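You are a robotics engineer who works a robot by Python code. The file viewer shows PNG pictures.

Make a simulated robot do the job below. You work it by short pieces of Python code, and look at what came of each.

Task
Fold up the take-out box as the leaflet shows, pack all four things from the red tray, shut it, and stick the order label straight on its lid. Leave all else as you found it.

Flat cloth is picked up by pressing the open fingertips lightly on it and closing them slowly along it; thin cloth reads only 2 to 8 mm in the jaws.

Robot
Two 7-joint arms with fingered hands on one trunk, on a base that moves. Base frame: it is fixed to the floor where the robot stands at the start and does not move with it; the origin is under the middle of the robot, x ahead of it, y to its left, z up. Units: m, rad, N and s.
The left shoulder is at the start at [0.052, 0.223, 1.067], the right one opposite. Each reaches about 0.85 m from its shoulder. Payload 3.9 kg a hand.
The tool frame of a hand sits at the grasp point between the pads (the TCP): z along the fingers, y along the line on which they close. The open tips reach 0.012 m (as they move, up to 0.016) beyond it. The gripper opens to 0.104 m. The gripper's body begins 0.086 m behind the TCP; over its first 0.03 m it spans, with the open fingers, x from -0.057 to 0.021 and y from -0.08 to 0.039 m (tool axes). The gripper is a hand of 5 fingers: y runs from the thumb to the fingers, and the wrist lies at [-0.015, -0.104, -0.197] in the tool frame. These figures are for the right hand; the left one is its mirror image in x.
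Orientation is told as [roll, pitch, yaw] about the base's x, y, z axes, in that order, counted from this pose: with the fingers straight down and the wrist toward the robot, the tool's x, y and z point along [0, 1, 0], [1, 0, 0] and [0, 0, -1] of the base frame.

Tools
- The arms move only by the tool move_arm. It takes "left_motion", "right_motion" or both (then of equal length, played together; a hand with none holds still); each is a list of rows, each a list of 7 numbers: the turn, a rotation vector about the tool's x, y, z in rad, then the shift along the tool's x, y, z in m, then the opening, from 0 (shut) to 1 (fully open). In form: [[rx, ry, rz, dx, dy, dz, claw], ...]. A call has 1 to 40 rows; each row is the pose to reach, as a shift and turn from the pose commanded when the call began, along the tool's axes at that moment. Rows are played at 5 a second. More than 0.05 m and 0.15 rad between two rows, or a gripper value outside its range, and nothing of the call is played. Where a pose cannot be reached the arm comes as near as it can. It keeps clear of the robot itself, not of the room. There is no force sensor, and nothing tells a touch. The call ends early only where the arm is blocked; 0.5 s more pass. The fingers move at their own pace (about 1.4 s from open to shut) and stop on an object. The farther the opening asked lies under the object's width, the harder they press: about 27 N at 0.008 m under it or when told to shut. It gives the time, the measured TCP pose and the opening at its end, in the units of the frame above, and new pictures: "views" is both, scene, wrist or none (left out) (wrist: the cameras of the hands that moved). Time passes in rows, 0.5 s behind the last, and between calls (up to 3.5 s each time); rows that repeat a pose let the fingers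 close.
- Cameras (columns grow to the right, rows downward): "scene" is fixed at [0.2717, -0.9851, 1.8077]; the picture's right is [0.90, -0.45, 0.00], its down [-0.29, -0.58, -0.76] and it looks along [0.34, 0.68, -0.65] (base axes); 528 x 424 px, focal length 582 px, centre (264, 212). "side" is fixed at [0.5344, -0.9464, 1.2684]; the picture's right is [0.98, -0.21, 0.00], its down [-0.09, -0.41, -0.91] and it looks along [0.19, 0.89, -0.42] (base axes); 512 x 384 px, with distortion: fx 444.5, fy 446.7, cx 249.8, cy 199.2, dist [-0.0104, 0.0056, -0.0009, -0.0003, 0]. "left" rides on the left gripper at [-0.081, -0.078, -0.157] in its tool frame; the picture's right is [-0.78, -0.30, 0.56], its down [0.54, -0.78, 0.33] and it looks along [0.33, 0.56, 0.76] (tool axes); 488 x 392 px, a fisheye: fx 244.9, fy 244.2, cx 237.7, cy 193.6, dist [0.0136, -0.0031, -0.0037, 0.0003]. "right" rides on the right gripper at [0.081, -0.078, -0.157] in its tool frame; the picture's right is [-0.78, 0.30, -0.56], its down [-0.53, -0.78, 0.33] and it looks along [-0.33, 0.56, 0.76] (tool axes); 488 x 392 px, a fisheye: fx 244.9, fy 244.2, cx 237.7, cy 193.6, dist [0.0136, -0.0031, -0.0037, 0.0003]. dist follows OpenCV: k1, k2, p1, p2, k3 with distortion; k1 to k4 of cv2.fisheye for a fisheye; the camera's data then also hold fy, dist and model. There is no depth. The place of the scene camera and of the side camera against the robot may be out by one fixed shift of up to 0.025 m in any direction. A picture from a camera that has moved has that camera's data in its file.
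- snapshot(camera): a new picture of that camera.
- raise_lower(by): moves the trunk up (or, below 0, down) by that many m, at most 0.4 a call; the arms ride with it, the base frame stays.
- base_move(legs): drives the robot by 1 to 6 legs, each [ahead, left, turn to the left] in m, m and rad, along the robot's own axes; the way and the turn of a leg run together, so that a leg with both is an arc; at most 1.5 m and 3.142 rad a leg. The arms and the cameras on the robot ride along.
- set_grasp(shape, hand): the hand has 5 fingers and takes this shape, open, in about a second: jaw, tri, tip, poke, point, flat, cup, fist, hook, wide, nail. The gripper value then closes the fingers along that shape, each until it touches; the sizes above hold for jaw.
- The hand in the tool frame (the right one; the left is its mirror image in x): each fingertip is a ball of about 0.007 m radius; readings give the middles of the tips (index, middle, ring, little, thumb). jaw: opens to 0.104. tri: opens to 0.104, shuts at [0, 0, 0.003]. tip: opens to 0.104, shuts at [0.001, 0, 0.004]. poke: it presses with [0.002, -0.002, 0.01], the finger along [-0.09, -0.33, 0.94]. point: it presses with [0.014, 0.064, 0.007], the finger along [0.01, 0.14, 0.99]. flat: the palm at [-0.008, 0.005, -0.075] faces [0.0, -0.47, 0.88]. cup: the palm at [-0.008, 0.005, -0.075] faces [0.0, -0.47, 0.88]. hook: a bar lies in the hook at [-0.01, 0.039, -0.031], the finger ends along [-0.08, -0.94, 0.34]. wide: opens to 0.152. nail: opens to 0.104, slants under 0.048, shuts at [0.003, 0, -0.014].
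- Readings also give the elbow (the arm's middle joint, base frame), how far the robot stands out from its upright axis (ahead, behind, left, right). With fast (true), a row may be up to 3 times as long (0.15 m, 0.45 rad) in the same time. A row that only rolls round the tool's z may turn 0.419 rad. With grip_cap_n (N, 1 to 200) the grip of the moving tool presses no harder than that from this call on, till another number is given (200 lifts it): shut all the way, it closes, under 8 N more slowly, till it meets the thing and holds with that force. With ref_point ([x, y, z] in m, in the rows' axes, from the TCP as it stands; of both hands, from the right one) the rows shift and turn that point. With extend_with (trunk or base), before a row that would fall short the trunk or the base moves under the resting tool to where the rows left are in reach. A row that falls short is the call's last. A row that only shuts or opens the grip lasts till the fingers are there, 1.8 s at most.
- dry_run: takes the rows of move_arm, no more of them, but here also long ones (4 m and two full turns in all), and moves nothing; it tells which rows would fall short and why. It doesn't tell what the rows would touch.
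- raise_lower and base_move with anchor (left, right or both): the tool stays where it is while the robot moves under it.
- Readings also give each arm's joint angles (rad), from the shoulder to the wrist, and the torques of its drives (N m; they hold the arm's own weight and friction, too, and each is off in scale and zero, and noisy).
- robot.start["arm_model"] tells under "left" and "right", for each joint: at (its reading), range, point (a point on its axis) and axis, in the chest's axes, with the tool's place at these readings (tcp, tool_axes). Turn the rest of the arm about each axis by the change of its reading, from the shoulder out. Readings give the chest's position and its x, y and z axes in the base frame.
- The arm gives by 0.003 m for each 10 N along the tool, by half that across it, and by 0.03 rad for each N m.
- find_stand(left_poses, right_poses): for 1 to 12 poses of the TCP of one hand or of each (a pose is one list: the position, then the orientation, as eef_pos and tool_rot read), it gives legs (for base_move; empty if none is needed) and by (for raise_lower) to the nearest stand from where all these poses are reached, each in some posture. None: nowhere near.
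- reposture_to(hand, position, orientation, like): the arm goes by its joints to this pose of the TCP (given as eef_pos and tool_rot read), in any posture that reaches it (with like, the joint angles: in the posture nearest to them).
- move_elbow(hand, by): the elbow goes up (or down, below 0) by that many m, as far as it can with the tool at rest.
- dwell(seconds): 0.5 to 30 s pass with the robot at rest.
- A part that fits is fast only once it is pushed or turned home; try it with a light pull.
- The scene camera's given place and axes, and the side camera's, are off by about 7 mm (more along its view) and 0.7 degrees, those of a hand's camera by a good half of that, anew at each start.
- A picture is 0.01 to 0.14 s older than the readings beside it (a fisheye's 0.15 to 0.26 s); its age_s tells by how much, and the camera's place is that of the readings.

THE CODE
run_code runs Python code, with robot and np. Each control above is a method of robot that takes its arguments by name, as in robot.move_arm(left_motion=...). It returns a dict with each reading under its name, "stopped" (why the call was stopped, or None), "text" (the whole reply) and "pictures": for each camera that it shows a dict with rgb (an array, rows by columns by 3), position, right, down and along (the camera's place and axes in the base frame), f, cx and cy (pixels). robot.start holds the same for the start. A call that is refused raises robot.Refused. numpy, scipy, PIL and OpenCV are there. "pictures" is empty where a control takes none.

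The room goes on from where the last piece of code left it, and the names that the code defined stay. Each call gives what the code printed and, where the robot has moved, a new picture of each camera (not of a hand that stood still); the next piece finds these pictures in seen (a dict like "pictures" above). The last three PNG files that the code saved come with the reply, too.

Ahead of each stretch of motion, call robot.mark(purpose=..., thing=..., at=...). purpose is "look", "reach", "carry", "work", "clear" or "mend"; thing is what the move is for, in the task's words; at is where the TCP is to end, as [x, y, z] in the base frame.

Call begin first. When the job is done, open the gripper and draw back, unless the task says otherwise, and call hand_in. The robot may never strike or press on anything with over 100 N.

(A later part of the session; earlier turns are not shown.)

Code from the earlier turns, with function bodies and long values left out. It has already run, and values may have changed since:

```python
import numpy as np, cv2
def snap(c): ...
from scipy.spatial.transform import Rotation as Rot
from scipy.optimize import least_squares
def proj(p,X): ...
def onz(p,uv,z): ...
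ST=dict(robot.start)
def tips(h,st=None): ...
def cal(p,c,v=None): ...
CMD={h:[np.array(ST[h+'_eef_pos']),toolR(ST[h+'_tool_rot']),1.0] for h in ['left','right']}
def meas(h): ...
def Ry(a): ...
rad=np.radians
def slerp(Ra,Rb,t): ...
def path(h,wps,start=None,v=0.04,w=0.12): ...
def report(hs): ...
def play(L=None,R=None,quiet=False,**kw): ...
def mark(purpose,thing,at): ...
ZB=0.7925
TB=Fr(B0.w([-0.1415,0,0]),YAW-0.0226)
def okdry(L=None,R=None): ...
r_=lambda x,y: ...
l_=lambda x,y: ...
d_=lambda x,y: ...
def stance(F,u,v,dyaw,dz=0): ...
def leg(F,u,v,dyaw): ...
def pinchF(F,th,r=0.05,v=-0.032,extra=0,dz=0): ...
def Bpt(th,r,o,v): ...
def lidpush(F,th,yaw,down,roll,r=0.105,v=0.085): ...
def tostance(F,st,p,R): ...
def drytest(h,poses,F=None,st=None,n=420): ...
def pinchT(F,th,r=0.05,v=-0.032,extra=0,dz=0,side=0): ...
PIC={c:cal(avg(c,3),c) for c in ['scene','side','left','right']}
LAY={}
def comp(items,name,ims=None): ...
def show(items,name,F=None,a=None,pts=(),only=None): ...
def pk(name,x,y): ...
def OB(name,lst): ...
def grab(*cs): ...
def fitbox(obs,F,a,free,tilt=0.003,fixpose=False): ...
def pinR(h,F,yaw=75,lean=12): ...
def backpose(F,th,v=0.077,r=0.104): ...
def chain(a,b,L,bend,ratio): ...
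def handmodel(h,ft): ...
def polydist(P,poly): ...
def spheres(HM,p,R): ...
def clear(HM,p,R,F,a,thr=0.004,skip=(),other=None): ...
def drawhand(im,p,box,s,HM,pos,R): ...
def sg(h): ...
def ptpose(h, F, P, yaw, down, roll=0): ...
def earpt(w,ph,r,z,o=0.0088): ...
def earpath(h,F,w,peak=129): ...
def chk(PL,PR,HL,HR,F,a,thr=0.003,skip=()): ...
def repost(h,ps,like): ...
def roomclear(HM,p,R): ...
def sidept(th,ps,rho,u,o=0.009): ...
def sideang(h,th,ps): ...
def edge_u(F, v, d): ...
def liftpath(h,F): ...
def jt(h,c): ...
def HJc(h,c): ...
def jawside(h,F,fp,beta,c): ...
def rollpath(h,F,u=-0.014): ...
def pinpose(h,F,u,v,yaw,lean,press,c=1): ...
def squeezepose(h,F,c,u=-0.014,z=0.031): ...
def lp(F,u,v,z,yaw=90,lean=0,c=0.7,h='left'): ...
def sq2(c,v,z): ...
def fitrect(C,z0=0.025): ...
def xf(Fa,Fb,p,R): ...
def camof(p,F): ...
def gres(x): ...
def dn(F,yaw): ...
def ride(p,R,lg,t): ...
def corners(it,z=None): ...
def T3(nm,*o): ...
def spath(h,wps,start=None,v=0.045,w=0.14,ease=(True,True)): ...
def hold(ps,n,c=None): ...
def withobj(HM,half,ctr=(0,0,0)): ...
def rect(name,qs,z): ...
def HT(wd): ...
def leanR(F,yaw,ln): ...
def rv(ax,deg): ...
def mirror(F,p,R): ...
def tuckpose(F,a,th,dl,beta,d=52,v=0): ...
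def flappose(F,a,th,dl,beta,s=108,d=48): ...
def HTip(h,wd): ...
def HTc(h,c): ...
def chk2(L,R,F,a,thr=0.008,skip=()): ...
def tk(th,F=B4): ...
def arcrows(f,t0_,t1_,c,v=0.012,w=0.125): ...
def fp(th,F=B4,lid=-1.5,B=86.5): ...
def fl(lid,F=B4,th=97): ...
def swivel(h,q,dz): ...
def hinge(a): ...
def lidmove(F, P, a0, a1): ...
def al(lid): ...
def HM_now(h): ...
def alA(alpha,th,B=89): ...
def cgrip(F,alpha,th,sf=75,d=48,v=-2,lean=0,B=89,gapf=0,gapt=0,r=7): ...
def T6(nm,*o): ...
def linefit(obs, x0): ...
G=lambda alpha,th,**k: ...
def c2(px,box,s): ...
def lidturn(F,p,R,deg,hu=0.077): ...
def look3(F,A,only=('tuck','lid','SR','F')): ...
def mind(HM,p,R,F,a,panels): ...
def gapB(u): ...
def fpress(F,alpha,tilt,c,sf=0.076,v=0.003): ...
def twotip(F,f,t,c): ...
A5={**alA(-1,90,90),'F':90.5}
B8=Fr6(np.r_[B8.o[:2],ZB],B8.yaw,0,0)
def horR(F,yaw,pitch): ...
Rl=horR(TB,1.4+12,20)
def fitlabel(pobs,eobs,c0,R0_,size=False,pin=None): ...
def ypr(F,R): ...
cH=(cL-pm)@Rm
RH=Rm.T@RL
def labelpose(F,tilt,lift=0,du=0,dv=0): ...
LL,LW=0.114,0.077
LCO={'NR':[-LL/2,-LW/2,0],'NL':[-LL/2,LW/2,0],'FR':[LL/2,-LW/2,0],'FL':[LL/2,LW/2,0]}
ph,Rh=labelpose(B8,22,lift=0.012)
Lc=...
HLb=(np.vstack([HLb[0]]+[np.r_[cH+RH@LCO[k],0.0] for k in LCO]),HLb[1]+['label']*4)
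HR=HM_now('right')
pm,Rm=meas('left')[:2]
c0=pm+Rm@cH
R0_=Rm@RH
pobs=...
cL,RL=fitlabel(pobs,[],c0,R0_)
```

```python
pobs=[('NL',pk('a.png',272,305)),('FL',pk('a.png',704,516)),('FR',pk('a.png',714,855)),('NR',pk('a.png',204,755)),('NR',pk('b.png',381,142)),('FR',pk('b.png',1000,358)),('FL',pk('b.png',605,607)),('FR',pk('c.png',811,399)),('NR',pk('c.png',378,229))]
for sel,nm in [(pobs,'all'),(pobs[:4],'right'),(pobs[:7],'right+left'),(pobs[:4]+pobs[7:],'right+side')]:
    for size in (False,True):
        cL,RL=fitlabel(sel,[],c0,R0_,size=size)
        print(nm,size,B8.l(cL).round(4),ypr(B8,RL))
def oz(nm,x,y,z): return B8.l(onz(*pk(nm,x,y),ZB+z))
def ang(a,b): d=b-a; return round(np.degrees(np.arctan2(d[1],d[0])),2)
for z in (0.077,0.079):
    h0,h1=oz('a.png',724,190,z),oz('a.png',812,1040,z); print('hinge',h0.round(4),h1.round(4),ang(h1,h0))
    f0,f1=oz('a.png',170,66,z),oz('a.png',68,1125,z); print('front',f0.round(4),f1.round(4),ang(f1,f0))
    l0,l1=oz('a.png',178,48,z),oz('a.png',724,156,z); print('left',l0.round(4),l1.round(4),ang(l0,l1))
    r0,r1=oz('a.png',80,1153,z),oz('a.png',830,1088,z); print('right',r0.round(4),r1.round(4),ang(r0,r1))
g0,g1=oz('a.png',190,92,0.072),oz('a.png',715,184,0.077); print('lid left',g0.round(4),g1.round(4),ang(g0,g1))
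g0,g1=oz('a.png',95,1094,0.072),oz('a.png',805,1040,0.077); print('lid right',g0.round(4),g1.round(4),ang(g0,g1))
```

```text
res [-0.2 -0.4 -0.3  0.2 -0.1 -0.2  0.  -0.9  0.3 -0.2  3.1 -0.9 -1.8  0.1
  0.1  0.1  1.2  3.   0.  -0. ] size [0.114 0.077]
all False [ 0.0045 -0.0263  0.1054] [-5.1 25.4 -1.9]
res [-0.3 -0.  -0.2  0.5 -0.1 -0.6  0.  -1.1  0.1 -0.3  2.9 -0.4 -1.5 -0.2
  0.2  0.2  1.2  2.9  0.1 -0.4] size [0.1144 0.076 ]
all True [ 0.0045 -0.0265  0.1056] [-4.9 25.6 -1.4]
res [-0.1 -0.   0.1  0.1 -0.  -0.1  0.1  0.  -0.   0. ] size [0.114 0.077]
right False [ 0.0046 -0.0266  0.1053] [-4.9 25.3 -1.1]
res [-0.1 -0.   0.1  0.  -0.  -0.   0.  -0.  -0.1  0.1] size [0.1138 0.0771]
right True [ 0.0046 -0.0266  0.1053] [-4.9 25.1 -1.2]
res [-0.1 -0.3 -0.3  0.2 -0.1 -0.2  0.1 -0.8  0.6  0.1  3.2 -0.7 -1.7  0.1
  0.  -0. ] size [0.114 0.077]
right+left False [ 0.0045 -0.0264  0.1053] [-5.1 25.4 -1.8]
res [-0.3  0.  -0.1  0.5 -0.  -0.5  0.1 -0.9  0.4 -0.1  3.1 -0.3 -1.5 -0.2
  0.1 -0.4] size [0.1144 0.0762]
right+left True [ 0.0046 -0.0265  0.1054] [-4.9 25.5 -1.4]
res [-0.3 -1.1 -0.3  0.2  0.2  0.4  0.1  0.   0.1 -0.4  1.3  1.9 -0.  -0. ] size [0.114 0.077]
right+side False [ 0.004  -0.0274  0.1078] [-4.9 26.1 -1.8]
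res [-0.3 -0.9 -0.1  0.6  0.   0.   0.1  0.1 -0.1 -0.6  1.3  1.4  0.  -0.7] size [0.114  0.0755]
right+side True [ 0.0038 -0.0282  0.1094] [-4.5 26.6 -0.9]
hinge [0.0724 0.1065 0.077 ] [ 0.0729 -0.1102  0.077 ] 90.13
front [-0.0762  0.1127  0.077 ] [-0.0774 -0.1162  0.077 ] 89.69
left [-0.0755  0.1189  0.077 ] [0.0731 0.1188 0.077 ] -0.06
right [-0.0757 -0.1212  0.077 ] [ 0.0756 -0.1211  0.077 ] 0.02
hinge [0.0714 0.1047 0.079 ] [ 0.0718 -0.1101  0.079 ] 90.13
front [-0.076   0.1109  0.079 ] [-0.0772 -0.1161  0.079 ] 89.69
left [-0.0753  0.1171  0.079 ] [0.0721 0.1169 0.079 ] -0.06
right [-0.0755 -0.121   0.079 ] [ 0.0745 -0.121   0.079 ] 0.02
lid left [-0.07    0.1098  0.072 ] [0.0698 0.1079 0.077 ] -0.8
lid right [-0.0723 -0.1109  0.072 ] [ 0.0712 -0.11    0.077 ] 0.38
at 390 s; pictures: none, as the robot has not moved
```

```python
cL,RL=fitlabel(pobs[:4],[],c0,R0_)
old=PIC['right']
grab('right')
new=PIC['right']
import cv2
a=cv2.cvtColor(np.asarray(old['rgb']).astype(np.uint8),cv2.COLOR_RGB2GRAY).astype(np.float32); b=cv2.cvtColor(np.asarray(new['rgb']).astype(np.uint8),cv2.COLOR_RGB2GRAY).astype(np.float32)
P=np.array([[104.4,136],[190.8,178.2],[192.8,246],[90.8,226],[182,190],[184,230],[215,292],[194,106]],np.float32)
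Q,st,err=cv2.calcOpticalFlowPyrLK(a.astype(np.uint8),b.astype(np.uint8),P,None,winSize=(13,13),maxLevel=1)
print((Q-P).round(2))
show([('right',(50,75,230,320),5)],'a.png')
print(tips('left')); print(ST['left'] if 'left' in ST else ST.keys())
```

```text
res [-0.1 -0.   0.1  0.1 -0.  -0.1  0.1  0.  -0.   0. ] size [0.114 0.077]
[[-1.34  0.93]
 [ 0.27 -2.52]
 [ 2.3  -1.71]
 [ 0.86  0.77]
 [ 0.41 -1.91]
 [ 1.42 -2.19]
 [ 0.51  0.12]
 [ 0.39  0.  ]]
[[0.60357364 0.08377388 0.9210957 ]
 [0.59560402 0.10097969 0.92389842]
 [0.52784426 0.08565902 0.93554624]
 [0.51712245 0.09399196 0.93637979]
 [0.59485081 0.09067823 0.91302402]]
dict_keys(['stopped', 'text', 'time', 'left_eef_pos', 'left_tool_rot', 'left_width', 'left_shape', 'left_fingertips', 'left_joint angles', 'left_joint torques', 'left_elbow', 'right_eef_pos', 'right_tool_rot', 'right_width', 'right_shape', 'right_fingertips', 'right_joint angles', 'right_joint torques', 'right_elbow', 'trunk travel left (down, up)', 'robot x, y, heading', 'stands out', 'chest position', 'chest axes', 'pictures', 'arm_model', "right joints allow a turn about the tool's z of", "left joints allow a turn about the tool's z of"])
at 392 s; pictures: a.png
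```

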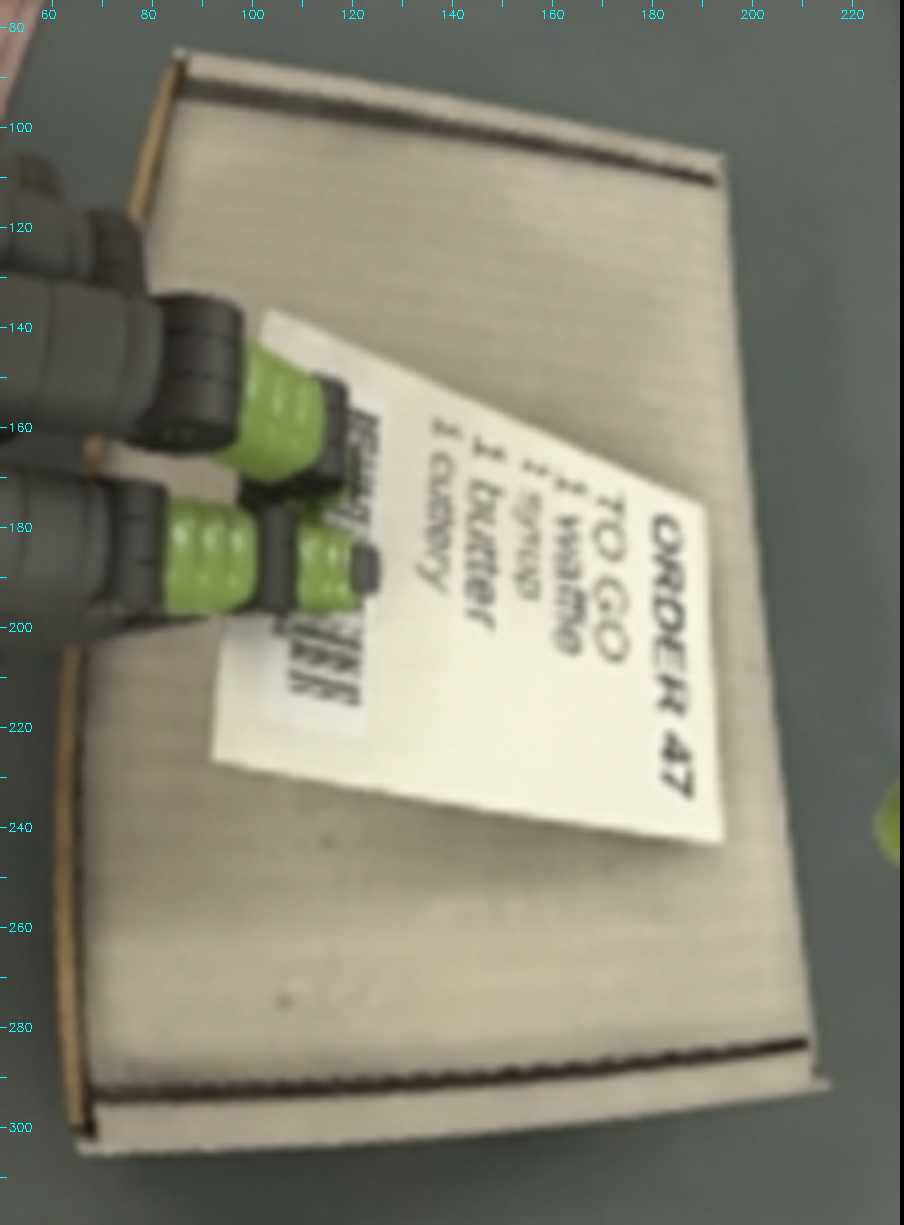

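```python
from scipy.ndimage import map_coordinates
def autolabel(p,c,R,segs=None,it=3,rng=5,verbose=False):
    g=np.asarray(p['rgb']).astype(float); g=g[...,2]*0.6+g[...,1]*0.4
    segs=segs or [('NL','FL',0.3,0.95),('FL','FR',0.06,0.94),('FR','NR',0.05,0.95),('NR','NL',0.04,0.2),('NL','FL',0.04,0.3)]
    for i in range(it):
        obs=[]
        for k1,k2,t0,t1 in segs:
            A_,B_=c+R@np.array(LCO[k1]),c+R@np.array(LCO[k2])
            for t in np.linspace(t0,t1,max(3,int((t1-t0)*14))):
                X=A_+t*(B_-A_); q=proj(p,X); d=proj(p,X+(B_-A_)*0.01)-q; d/=np.linalg.norm(d); n=np.array([d[1],-d[0]])
                if n@(proj(p,c)-q)<0: n=-n
                s=np.arange(-rng,rng+.01,0.25); v=np.mean([map_coordinates(g,[(q[1]+s*n[1]+e*d[1]),(q[0]+s*n[0]+e*d[0])],order=1) for e in (-1.5,-.75,0,.75,1.5)],0)
                gr=np.convolve(np.gradient(v),np.hanning(7)/np.hanning(7).sum(),'same'); j=gr[2:-2].argmax()+2
                if gr[j]>1.0: obs.append((k1,k2,t,q+s[j]*n,n))
        def mk(x): return c+x[:3],Rot.from_rotvec(x[3:6]).as_matrix()@R
        def res(x):
            cc,RR=mk(x); return np.r_[[(proj(p,cc+RR@((1-t)*np.array(LCO[k1])+t*np.array(LCO[k2])))-q)@n for k1,k2,t,q,n in obs],x[:3]/0.02,x[3:]/0.3]
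        s_=least_squares(res,np.zeros(6),x_scale=[.01]*3+[.1]*3,loss='soft_l1',f_scale=0.5); c,R=mk(s_.x); rng=max(2.5,rng-1.5)
    return c,R,float(np.sqrt(np.mean(s_.fun[:-6]**2))),len(obs)
for p in (old,new):
    c_,R_,e,n=autolabel(p,cL,RL); print(B8.l(c_).round(4),ypr(B8,R_),round(e,2),n)
```

```text
[ 0.0047 -0.027   0.1055] [-5.  25.5 -1. ] 0.18 39
[ 0.005  -0.026   0.1061] [-3.4 24.8 -1.2] 0.21 39
at 392 s; pictures: none, as the robot has not moved
```

```python
c_,R_=cL,RL; SER=[]
for i in range(8):
    p=cal(snap('right'),'right'); c_,R_,e,n=autolabel(p,c_,R_); SER.append((c_,R_))
    print(B8.l(c_).round(4),ypr(B8,R_),round(e,2),n,'NR',B8.l(c_+R_@np.array(LCO['NR'])).round(4),'far',B8.l(c_+R_@[LL/2,0,0]).round(4))
print(ST['time'])
```

```text
[ 0.0051 -0.0271  0.1055] [-3.8 24.8 -0.2] 0.17 39 NR [-0.049  -0.0621  0.1295] far [ 0.0567 -0.0306  0.0816]
[ 0.0051 -0.0271  0.1057] [-3.7 24.8 -0.2] 0.16 39 NR [-0.049  -0.0622  0.1297] far [ 0.0567 -0.0305  0.0817]
[ 0.0051 -0.027   0.1054] [-3.8 24.8 -0.1] 0.17 39 NR [-0.0491 -0.0621  0.1293] far [ 0.0567 -0.0304  0.0815]
[ 0.005  -0.0271  0.1057] [-3.8 24.8 -0.3] 0.15 39 NR [-0.0491 -0.0621  0.1298] far [ 0.0567 -0.0305  0.0818]
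[ 0.0052 -0.0274  0.1058] [-4.1 24.2  1.4] 0.1 39 NR [-0.0499 -0.062   0.1283] far [ 0.057  -0.0311  0.0825]
[ 0.0052 -0.0278  0.106 ] [-4.7 23.7  2.6] 0.18 39 NR [-0.0506 -0.0619  0.1273] far [ 0.0572 -0.032   0.0831]
[ 0.0052 -0.0278  0.1061] [-4.6 23.6  2.6] 0.17 39 NR [-0.0506 -0.0619  0.1273] far [ 0.0573 -0.032   0.0832]
[ 0.0052 -0.0278  0.1061] [-4.6 23.7  2.5] 0.16 39 NR [-0.0506 -0.0618  0.1275] far [ 0.0572 -0.032   0.0831]
385.7
at 397 s; pictures: none, as the robot has not moved
```

```python
show([('side',(355,260,465,384),7),('scene',(375,325,465,424),8)],'c.png')
print((np.array([B8.l(t) for t in tips('right')])).round(4)); print(B8.l(meas('right')[0]), B8.l(CMD['right'][0]))
print((np.array([B8.l(t) for t in tips('left')])).round(4))
```

```text
[[ 0.0533 -0.0751  0.1579]
 [ 0.0615 -0.0849  0.2076]
 [ 0.0748 -0.0951  0.2164]
 [ 0.0835 -0.1027  0.2219]
 [ 0.0605 -0.0822  0.158 ]]
[ 0.05629048 -0.07617545  0.1603    ] [ 0.0569112  -0.07540414  0.16      ]
[[-0.0311 -0.0329  0.1286]
 [-0.0345 -0.0142  0.1314]
 [-0.1039 -0.0121  0.143 ]
 [-0.1122 -0.0013  0.1439]
 [-0.0378 -0.024   0.1205]]
at 397 s; pictures: c.png
```

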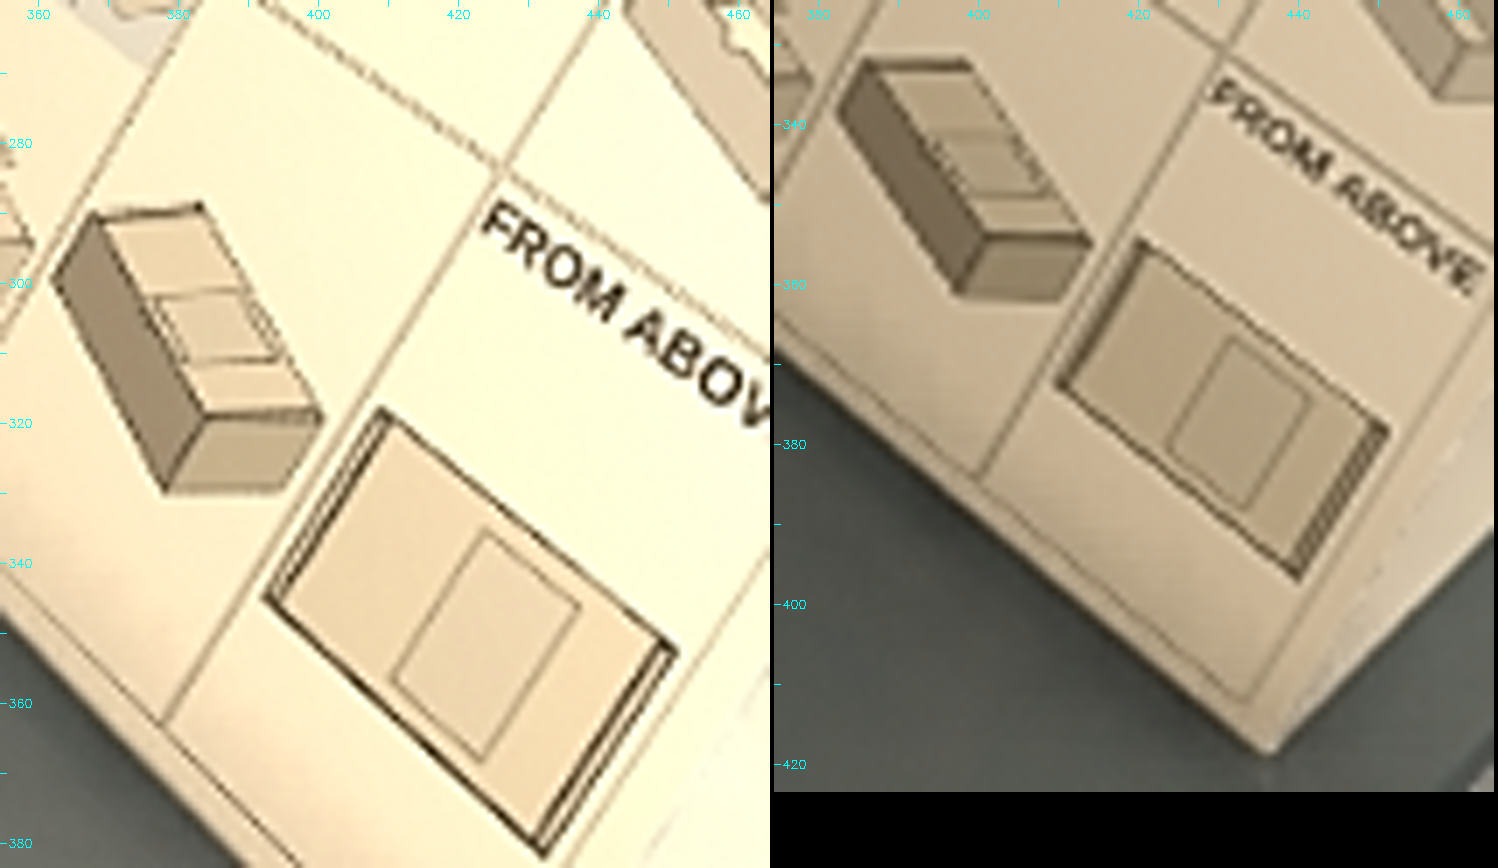

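```python
H=cv2.getPerspectiveTransform(np.float32([[380,406],[679,652],[544,859],[263,598]]),np.float32([[0.0765,0.12],[0.0765,-0.12],[-0.0765,-0.12],[-0.0765,0.12]]))
q=cv2.perspectiveTransform(np.float32([[[486,526],[581,606],[484,763],[389,680]]]),H)[0]; print(q.round(4),q.mean(0).round(4))
cM=np.mean([s[0] for s in SER],0); RM=Rot.from_matrix([s[1] for s in SER]).mean().as_matrix(); print(B8.l(cM),ypr(B8,RM))
def relabel(c,R,tilt,lift,uf=0.057,v=-0.021,roll=0):
    Rd=B8.R@Ry(rad(tilt))@Rot.from_euler('x',roll,degrees=True).as_matrix(); cd=B8.w([uf,v,0.0762+lift])-Rd@[LL/2,0,0]; D=Rd@R.T
    return cd+D@(CMD['left'][0]-c),D@CMD['left'][1]
p1,R1=relabel(cM,RM,22.5,0.003,uf=0.056)
print(B8.l(p1),B8.l(CMD['left'][0]))
print(clear(HT(0.0),p1,R1,B8,A5,0.015))
def ang(a,b): return Rot.from_matrix(a.T@b).magnitude()
offR=meas('right')[0]-tips('right')[0]
pR=B8.w([0.049,-0.019,0.108])+offR
print(clear(HT(0.0),p1,R1,B8,A5,0.0,other=(HM_now('right'),pR,CMD['right'][1])))
L=spath('left',[(p1,R1,0)],v=0.004,w=0.03); R=spath('right',[(B8.w([0.052,-0.035,0.135])+offR,None,0),(pR,None,0)],v=0.03)
print(len(L),len(R),okdry(L,R))
```

```text
[[ 0.0601  0.0182]
 [ 0.0597 -0.0577]
 [-0.0571 -0.0595]
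 [-0.0591  0.0185]] [ 0.0009 -0.0201]
[ 0.00513798 -0.02739614  0.10578027] [-4.1 24.3  1. ]
[-0.03955999 -0.01880616  0.12243308] [-0.03679173 -0.0222269   0.12856457]
{}
{}
5 5 True
at 399 s; pictures: scene, side
```

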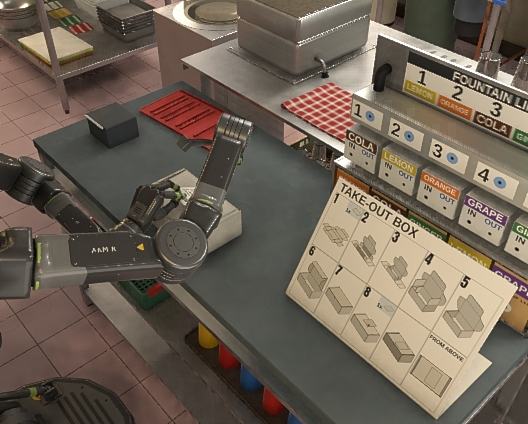

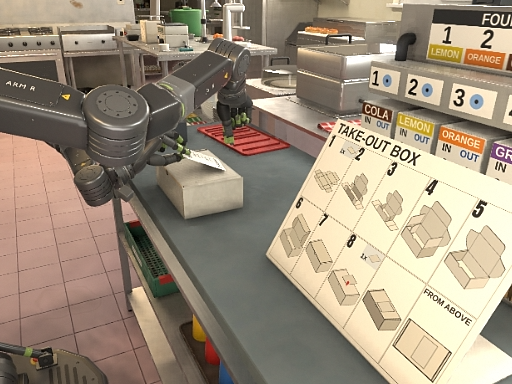

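```python
mark('carry','order label',p1)
play(L,R)
def seelabel(c,R,n=2,segs=None):
    out=[]
    for i in range(n):
        p=cal(snap('right'),'right'); c,R,e,k=autolabel(p,c,R,segs=segs); out.append((c,R))
        print(B8.l(c).round(4),ypr(B8,R),round(e,2),k,'FR',B8.l(c+R@np.array(LCO['FR'])).round(4),'FL',B8.l(c+R@np.array(LCO['FL'])).round(4))
    PIC['right']=p
    return c,R
Rd=B8.R@Ry(rad(22.5)); cd=B8.w([0.056,-0.021,0.0792])-Rd@[LL/2,0,0]
cN,RN=seelabel(cd,Rd)
def outline(c,R): return [c+R@np.array(LCO[k]) for k in LCO]
print([proj(PIC['right'],x).round(1) for x in outline(cN,RN)])
show([('right',(40,40,340,360),3.5)],'a.png')
print((np.array([B8.l(t) for t in tips('right')]))[[0,4]].round(4))
```

```text
left pos [0.5912 0.0948 0.9162] err mm [-0.6 -0.5  1.3] rot err [-0.001 -0.002 -0.002] w 0.0001 q [ 0.78  0.06 -1.57  1.42 -1.16 -1.78  1.67]
right pos [0.681  0.1166 0.9047] err mm [ 0.3 -0.4  1.8] rot err [ 0.004  0.004 -0.001] w 0.0002 q [ 1.23  0.27 -1.07  1.09  1.31 -1.13 -0.4 ]
[ 0.0035 -0.0218  0.1019] [-1.1 22.9  3.1] 0.18 39 FR [ 0.0545 -0.0612  0.0779] FL [0.0575 0.0157 0.0817]
[ 0.0029 -0.0221  0.1021] [-1.1 22.7  3. ] 0.19 39 FR [ 0.0539 -0.0615  0.0783] FL [0.057  0.0153 0.082 ]
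[array([100.7, 309.8]), array([103.1, 173.8]), array([225.1, 292.1]), array([218.9, 206.4])]
[[ 0.0491 -0.0195  0.1098]
 [ 0.0563 -0.0266  0.1099]]
at 401 s; pictures: scene, right, left, side, a.png
```

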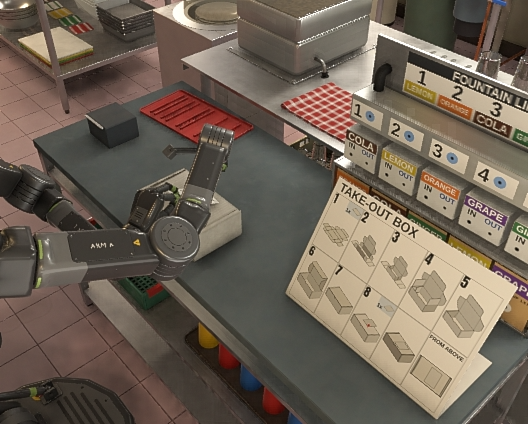

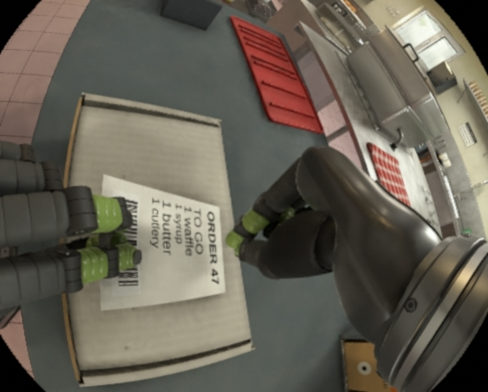

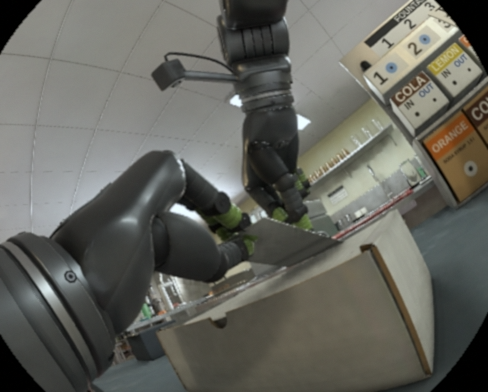

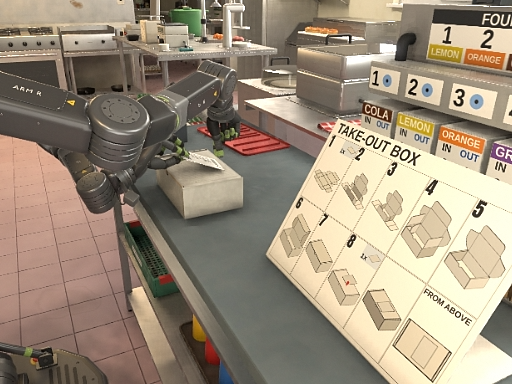

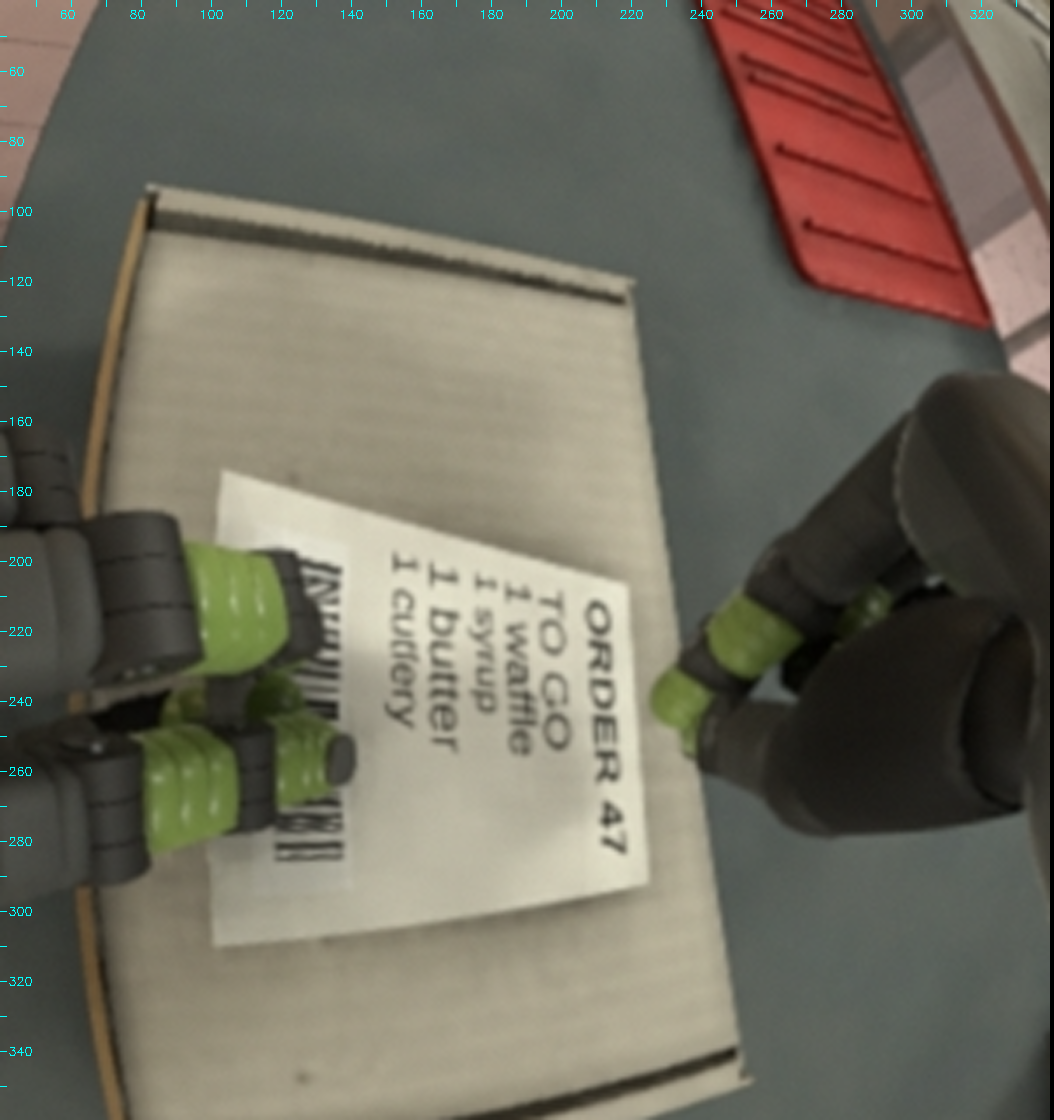

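```python
p2,R2=relabel(cN,RN,19.5,-0.0008,uf=0.0575,v=-0.0205,roll=0.8)
print(B8.l(p2),B8.l(CMD['left'][0]),clear(HT(0.0),p2,R2,B8,A5,0.015))
offR=CMD['right'][0]-tips('right')[0]; offR[2]+=0.0018
pP=B8.w([0.0492,-0.0195,0.0822])+offR
print(B8.l(pP),clear(HT(0.0),p2,R2,B8,A5,0.0,other=(HM_now('right'),pP,CMD['right'][1])))
L=spath('left',[(p2,R2,0)],v=0.003,w=0.03)
R=path('right',[(pP+[0,0,0.010],None,0,0.005),(pP,None,0,0.0035)])
print(len(L),len(R))
```

```text
[-0.03979839 -0.01797953  0.11227067] [-0.03955999 -0.01880616  0.12243308] {'F:thumbP': 8, 'F:thumbM': 4, 'F:thumbT': 10, 'lid:thumbP': 13, 'lid:thumbM': 7, 'lid:thumbT': 9, 'tuck:thumbP': 13, 'tuck:thumbM': 7, 'tuck:thumbT': 11}
[ 0.0520462  -0.02009034  0.08457252] {}
6 7
at 401 s; pictures: none, as the robot has not moved
```

```python
R=[tuple(CMD['right'])]+R
mark('carry','order label',p2)
play(L,R)
Rd=B8.R@Ry(rad(19.5)); cd=B8.w([0.0575,-0.0205,0.0765])-Rd@[LL/2,0,0]
SG=[('NL','FL',0.05,0.95),('FL','FR',0.04,0.25),('FL','FR',0.75,0.96),('FR','NR',0.05,0.95),('NR','NL',0.04,0.2),('NR','NL',0.85,0.96)]
cN,RN=seelabel(cd,Rd,segs=SG)
grab('left','side')
show([('right',(40,90,320,392),3.5)],'a.png')
show([('left',(170,150,420,330),4.5)],'b.png')
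print((np.array([B8.l(t) for t in tips('right')]))[[0,4]].round(4)); print((np.array([B8.l(t) for t in tips('left')]))[[0,1,4]].round(4))
```

```text
left pos [0.5907 0.0946 0.9053] err mm [-0.7 -1.4  0.5] rot err [-0.002 -0.001 -0.002] w 0.0001 q [ 0.72  0.01 -1.52  1.31 -1.25 -1.77  1.74]
right pos [0.6811 0.1165 0.8846] err mm [ 0.3 -0.5  7.5] rot err [0.009 0.    0.   ] w 0.0002 q [ 1.2   0.26 -1.07  1.07  1.3  -1.09 -0.44]
[ 0.0051 -0.0186  0.0962] [-0.  18.  -0.5] 0.14 35 FR [ 0.0594 -0.0571  0.0789] FL [0.0592 0.0199 0.0782]
[ 0.0051 -0.0186  0.0962] [ 0.  18.  -0.4] 0.15 35 FR [ 0.0594 -0.0571  0.0788] FL [0.0592 0.0199 0.0782]
[[ 0.0474 -0.0217  0.0891]
 [ 0.0569 -0.0272  0.0901]]
[[-0.0332 -0.0284  0.114 ]
 [-0.0394 -0.0093  0.1158]
 [-0.0404 -0.0203  0.1046]]
at 404 s; pictures: scene, right, left, side, a.png, b.png
```

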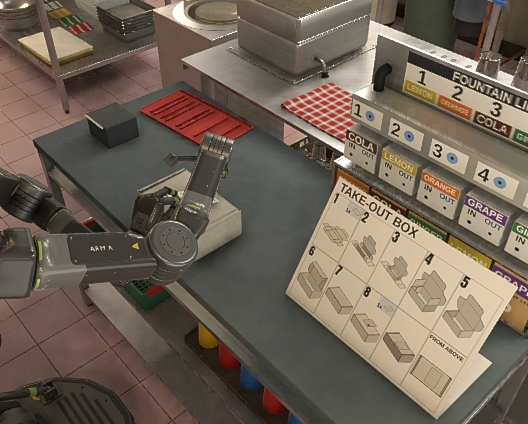

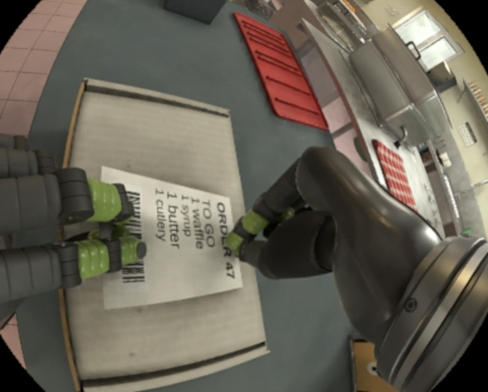

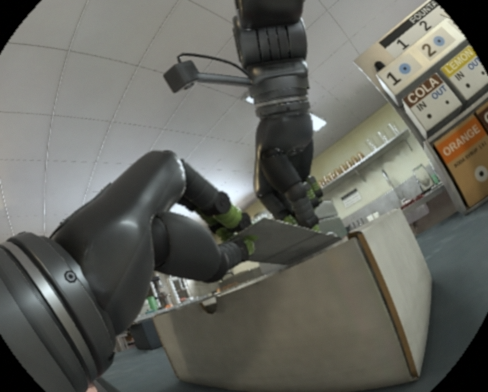

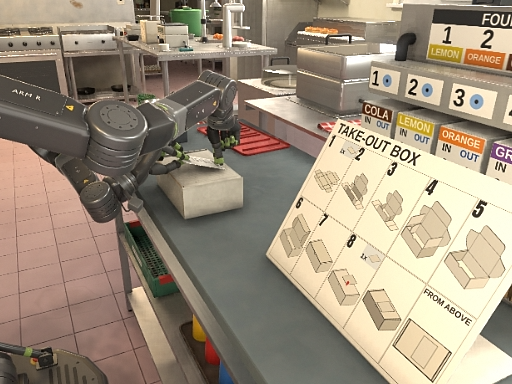

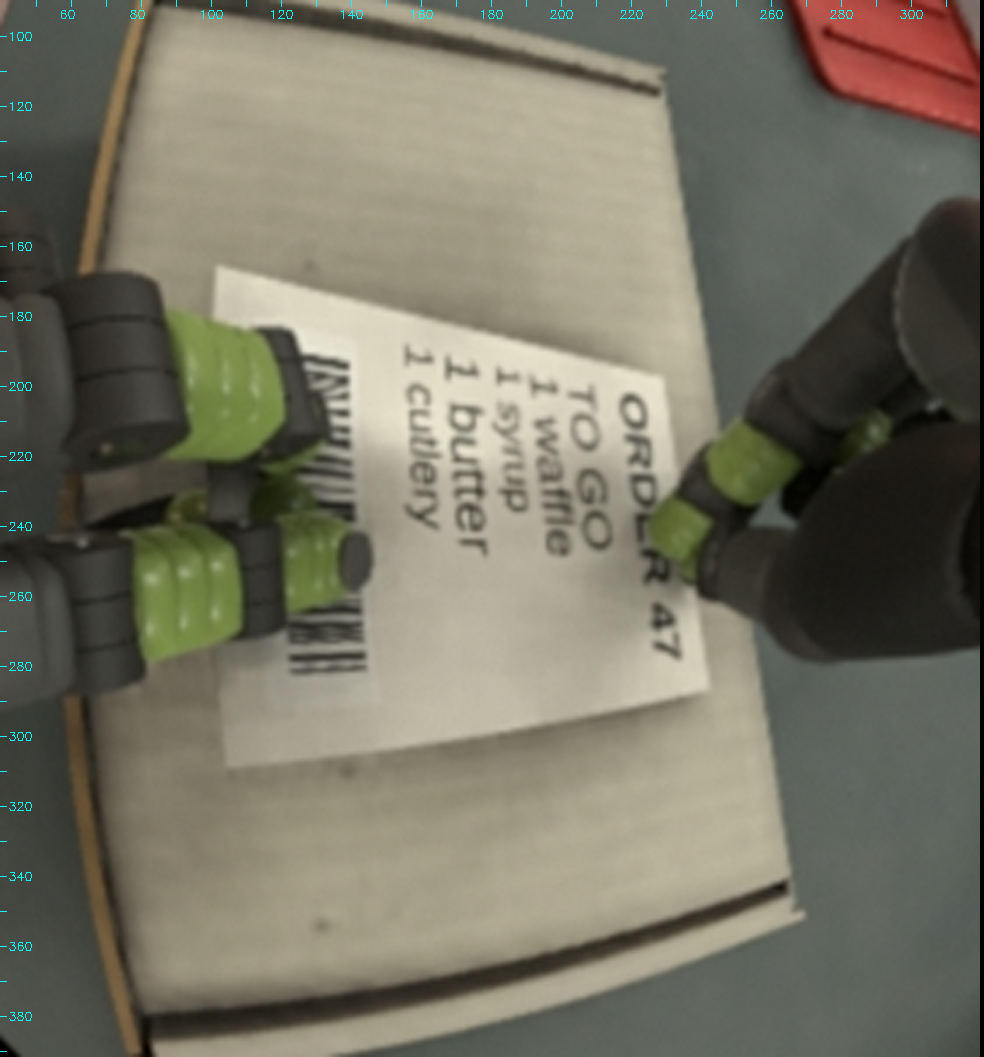

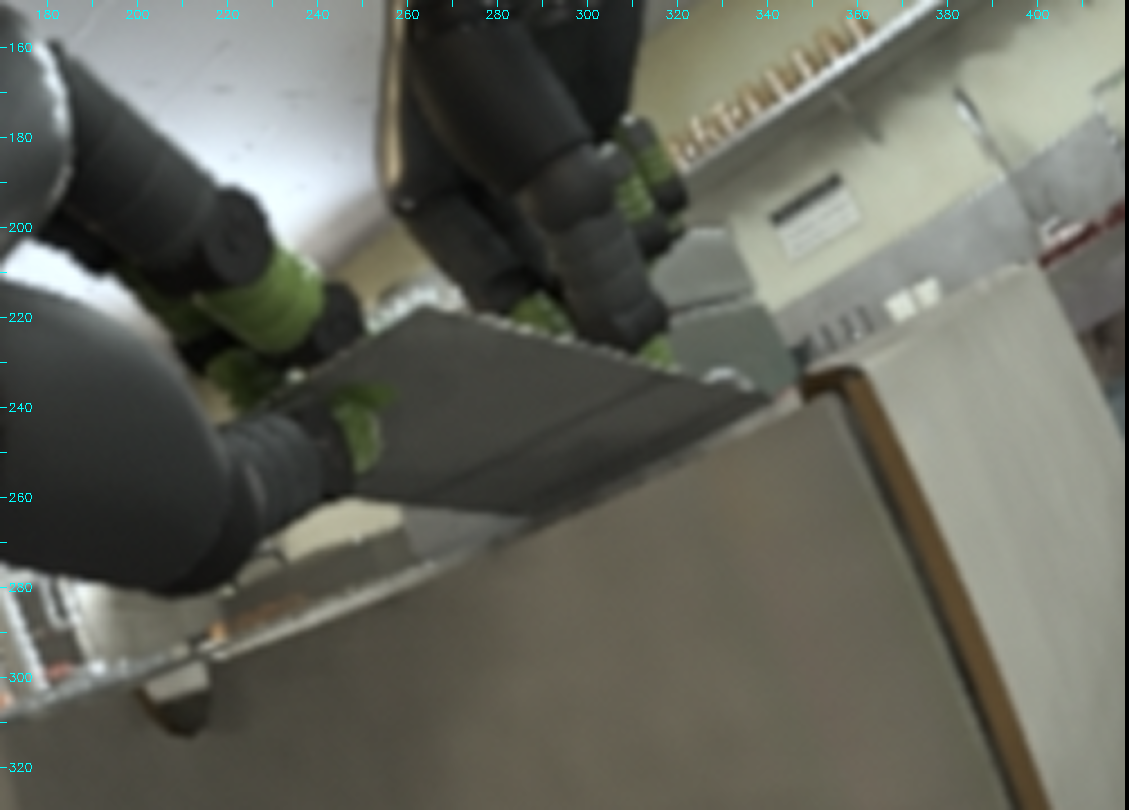

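```python
pl=CMD['left'][0].copy(); U=B8.R[:,0]; Z=np.array([0,0,1.])
wp=[(pl+Z*0.002-U*0.001,None,0.1,0.01),(pl+Z*0.002-U*0.005,None,0.1,0.004),(pl+Z*0.001-U*0.030,None,0.1,0.006),(pl+Z*0.008-U*0.060,None,0.14,0.015)]
L=path('left',wp); L=[L[0]]+L
for p_,R_,c_ in L: print(B8.l(p_).round(4),clear(HTc('left',c_) if False else HT(c_*0.104),p_,R_,B8,A5,0.005))
print(okdry(L))
```

```text
[-0.0408 -0.018   0.1143] {'F:thumbM': 1, 'lid:thumbM': 4, 'tuck:thumbM': 4}
[-0.0408 -0.018   0.1143] {'F:thumbM': 1, 'lid:thumbM': 4, 'tuck:thumbM': 4}
[-0.0448 -0.018   0.1143] {'F:thumbM': 1, 'F:thumbT': 4, 'lid:thumbM': 5}
[-0.0498 -0.018   0.1141] {'F:thumbM': 2, 'F:thumbT': 3, 'lid:thumbM': 5, 'tuck:thumbM': 5}
[-0.0548 -0.018   0.1139] {'F:thumbM': 2, 'F:thumbT': 3}
[-0.0598 -0.018   0.1137] {'F:thumbM': 3, 'F:thumbT': 4}
[-0.0648 -0.018   0.1135] {}
[-0.0698 -0.018   0.1133] {}
[-0.0798 -0.018   0.1156] {}
[-0.0898 -0.018   0.1179] {}
[-0.0998 -0.018   0.1203] {}
True
at 404 s; pictures: scene, side
```

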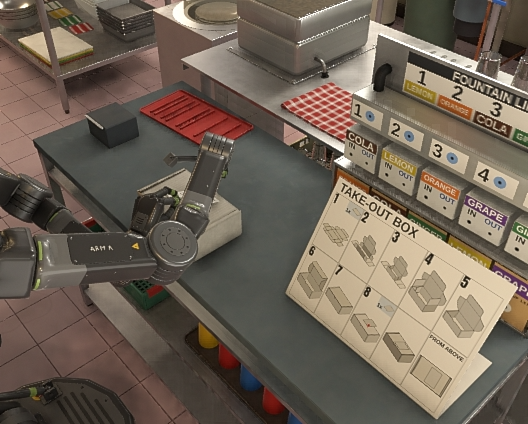

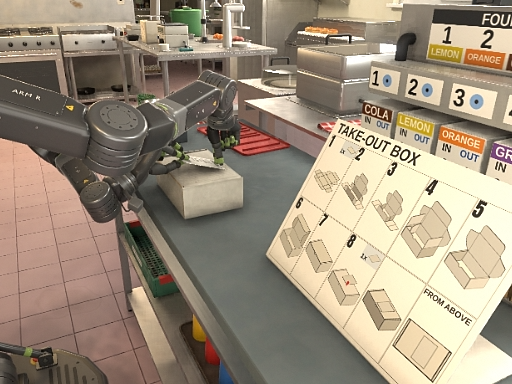

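```python
wp=[(pl+Z*0.0035,None,0.1,0.01),(pl+Z*0.004-U*0.004,None,0.1,0.005),(pl+Z*0.003-U*0.030,None,0.1,0.006),(pl+Z*0.010-U*0.060,None,0.14,0.015)]
L=path('left',wp); L=[L[0]]+L
mark('clear','order label',L[-1][0])
play(L)
report(['right'])
Rd=B8.R@Ry(rad(-2)); cd=B8.w([0.0593,-0.0186,0.0780])-Rd@[LL/2,0,0]
SG=[('NL','FL',0.05,0.95),('FL','FR',0.04,0.25),('FL','FR',0.75,0.96),('FR','NR',0.05,0.95),('NR','NL',0.04,0.96)]
cN,RN=seelabel(cd,Rd,segs=SG)
grab('left','side')
show([('right',(40,90,320,392),3.5)],'a.png')
show([('side',(135,120,265,225),8)],'b.png')
print((np.array([B8.l(t) for t in tips('right')]))[[0,4]].round(4)); print((np.array([B8.l(t) for t in tips('left')]))[[0,1,4]].round(4))
```

```text
left pos [0.5319 0.0812 0.9147] err mm [-1.4  0.2 -0.1] rot err [-0.001 -0.001 -0.003] w 0.012 q [ 0.55  0.04 -1.44  1.5  -1.46 -1.76  1.59]
right pos [0.6812 0.1163 0.8824] err mm [ 0.4 -0.7  5.3] rot err [ 0.003  0.001 -0.001] w 0.0002 q [ 1.2   0.26 -1.07  1.07  1.3  -1.09 -0.44]
[-0.0006 -0.02    0.0771] [ 0.1 -2.6 -0.7] 0.31 42 FR [ 0.0564 -0.0584  0.0802] FL [0.0563 0.0186 0.0792]
[-0.0006 -0.0201  0.0772] [ 0.1 -2.5 -0.7] 0.27 42 FR [ 0.0565 -0.0584  0.0801] FL [0.0563 0.0186 0.0792]
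[[ 0.0489 -0.0201  0.087 ]
 [ 0.056  -0.0268  0.0882]]
[[-0.0918 -0.022   0.1354]
 [-0.0972 -0.0058  0.1346]
 [-0.1012 -0.0189  0.1066]]
at 408 s; pictures: scene, left, side, a.png, b.png
```

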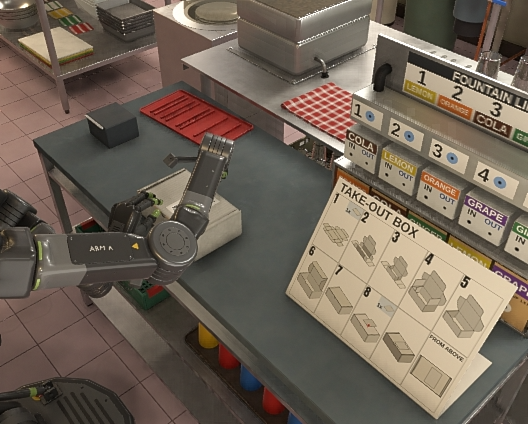

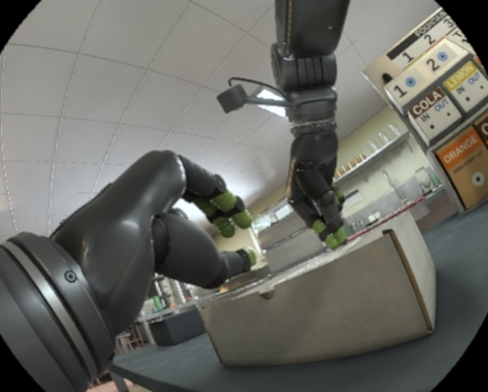

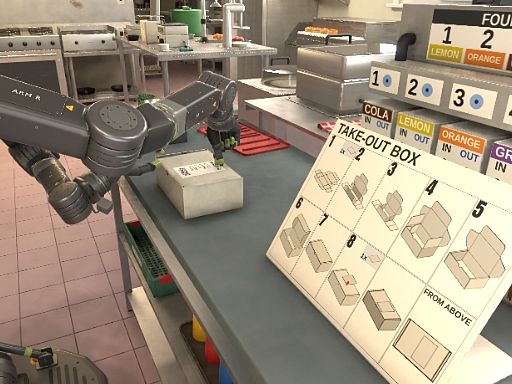

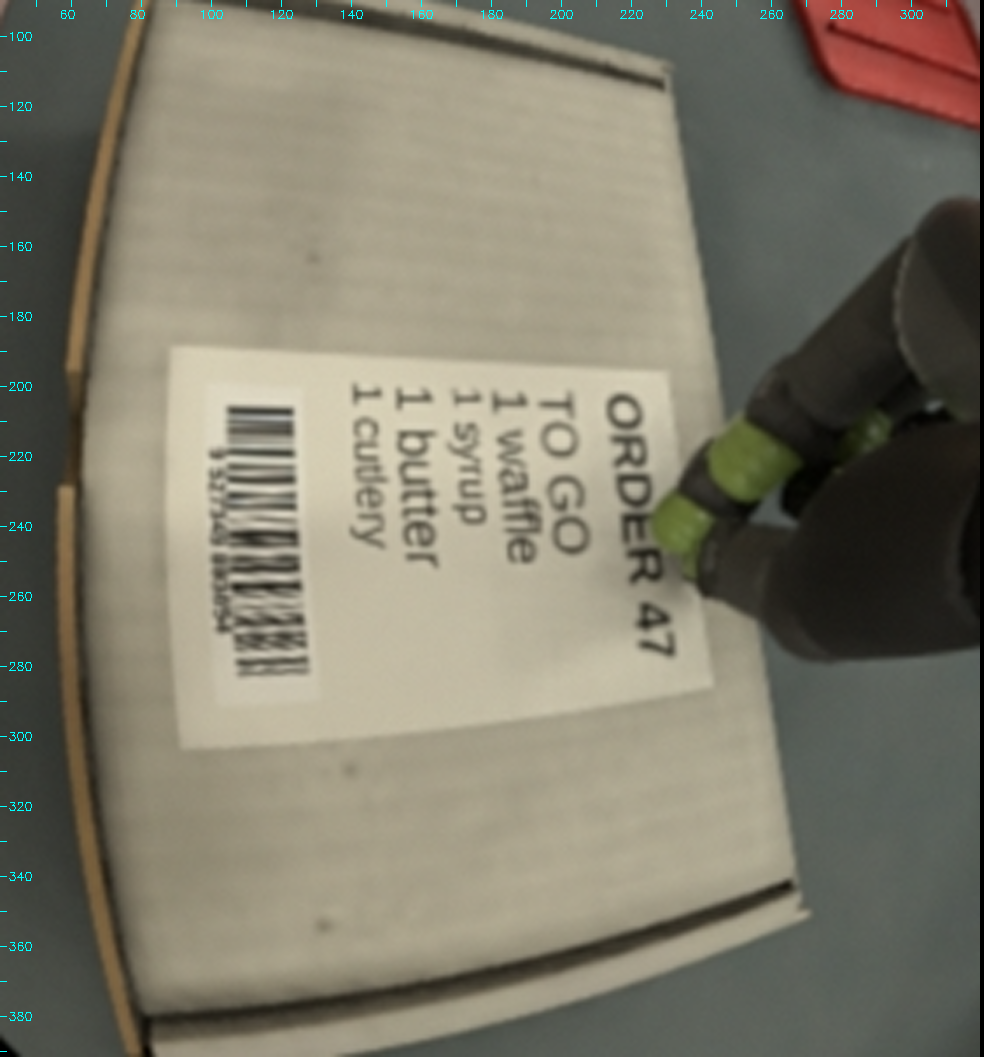

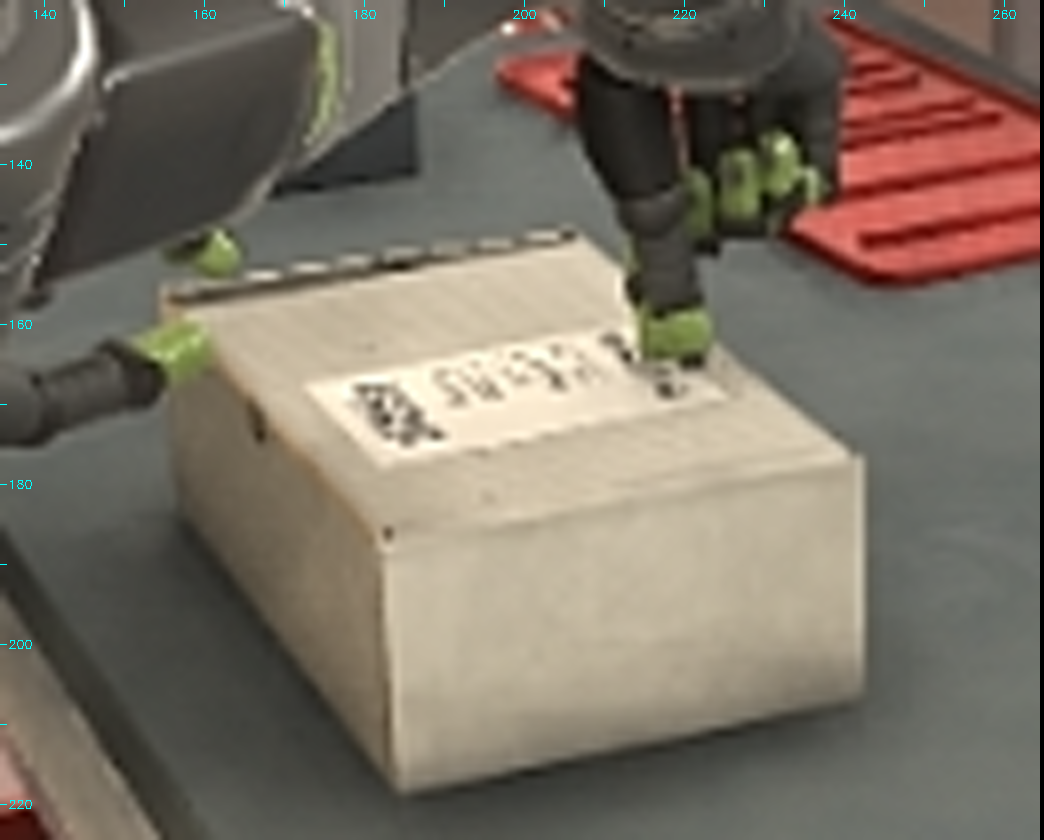

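```python
def zlab(u): return 0.0771+u*np.tan(rad(2.55))
pr=CMD['right'][0].copy(); Rr=CMD['right'][1]
mid=(tips('right')[0]+tips('right')[4])/2; print(Rr.T@(mid-meas('right')[0]))
def at(u,v,h): return B8.w([u,v,zlab(u)+0.0105+h])   # TCP height of first touch, shut tips: h=0
print(B8.l(pr),B8.l(meas('right')[0]),zlab(0.052))
R=spath('right',[(at(0.052,-0.020,0.012),None,0),(at(0.025,-0.020,0.020),None,0),(at(0.002,-0.020,0.008),None,0)],v=0.02)
R+=path('right',[(at(0.002,-0.020,-0.0075),None,0,0.005)],start=R[-1]); R+=hold(R[-1],3)
Rq=dn(B8,88)
R2_=spath('right',[(at(0.002,-0.020,0.012),None,0),(at(-0.015,-0.020,0.024),slerp(Rr,Rq,0.3),0.1),(at(-0.042,-0.020,0.022),Rq,0.42)],start=R[-1],v=0.02)
pl=CMD['left'][0].copy(); Rl=CMD['left'][1]
print(B8.l(pl))
L=spath('left',[(B8.w([-0.125,0.03,0.135]),None,0.5),(B8.w([-0.135,0.20,0.18]),None,1.0)],v=0.04)
print(len(L),len(R),len(R2_))
print(okdry(L,R+R2_))
print(okdry(None,R+R2_+path('right',[(at(-0.042,-0.020,0),None,None),(at(0.042,-0.020,0),None,None)],start=R2_[-1])))
```

```text
[-0.0014434  -0.00209446  0.00230919]
[ 0.0520462  -0.02009034  0.08457252] [ 0.05223627 -0.02088844  0.0899    ] 0.07941583583983212
[-0.09979839 -0.01797953  0.12227067]
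8 13 7
True
True
at 410 s; pictures: scene, side
```

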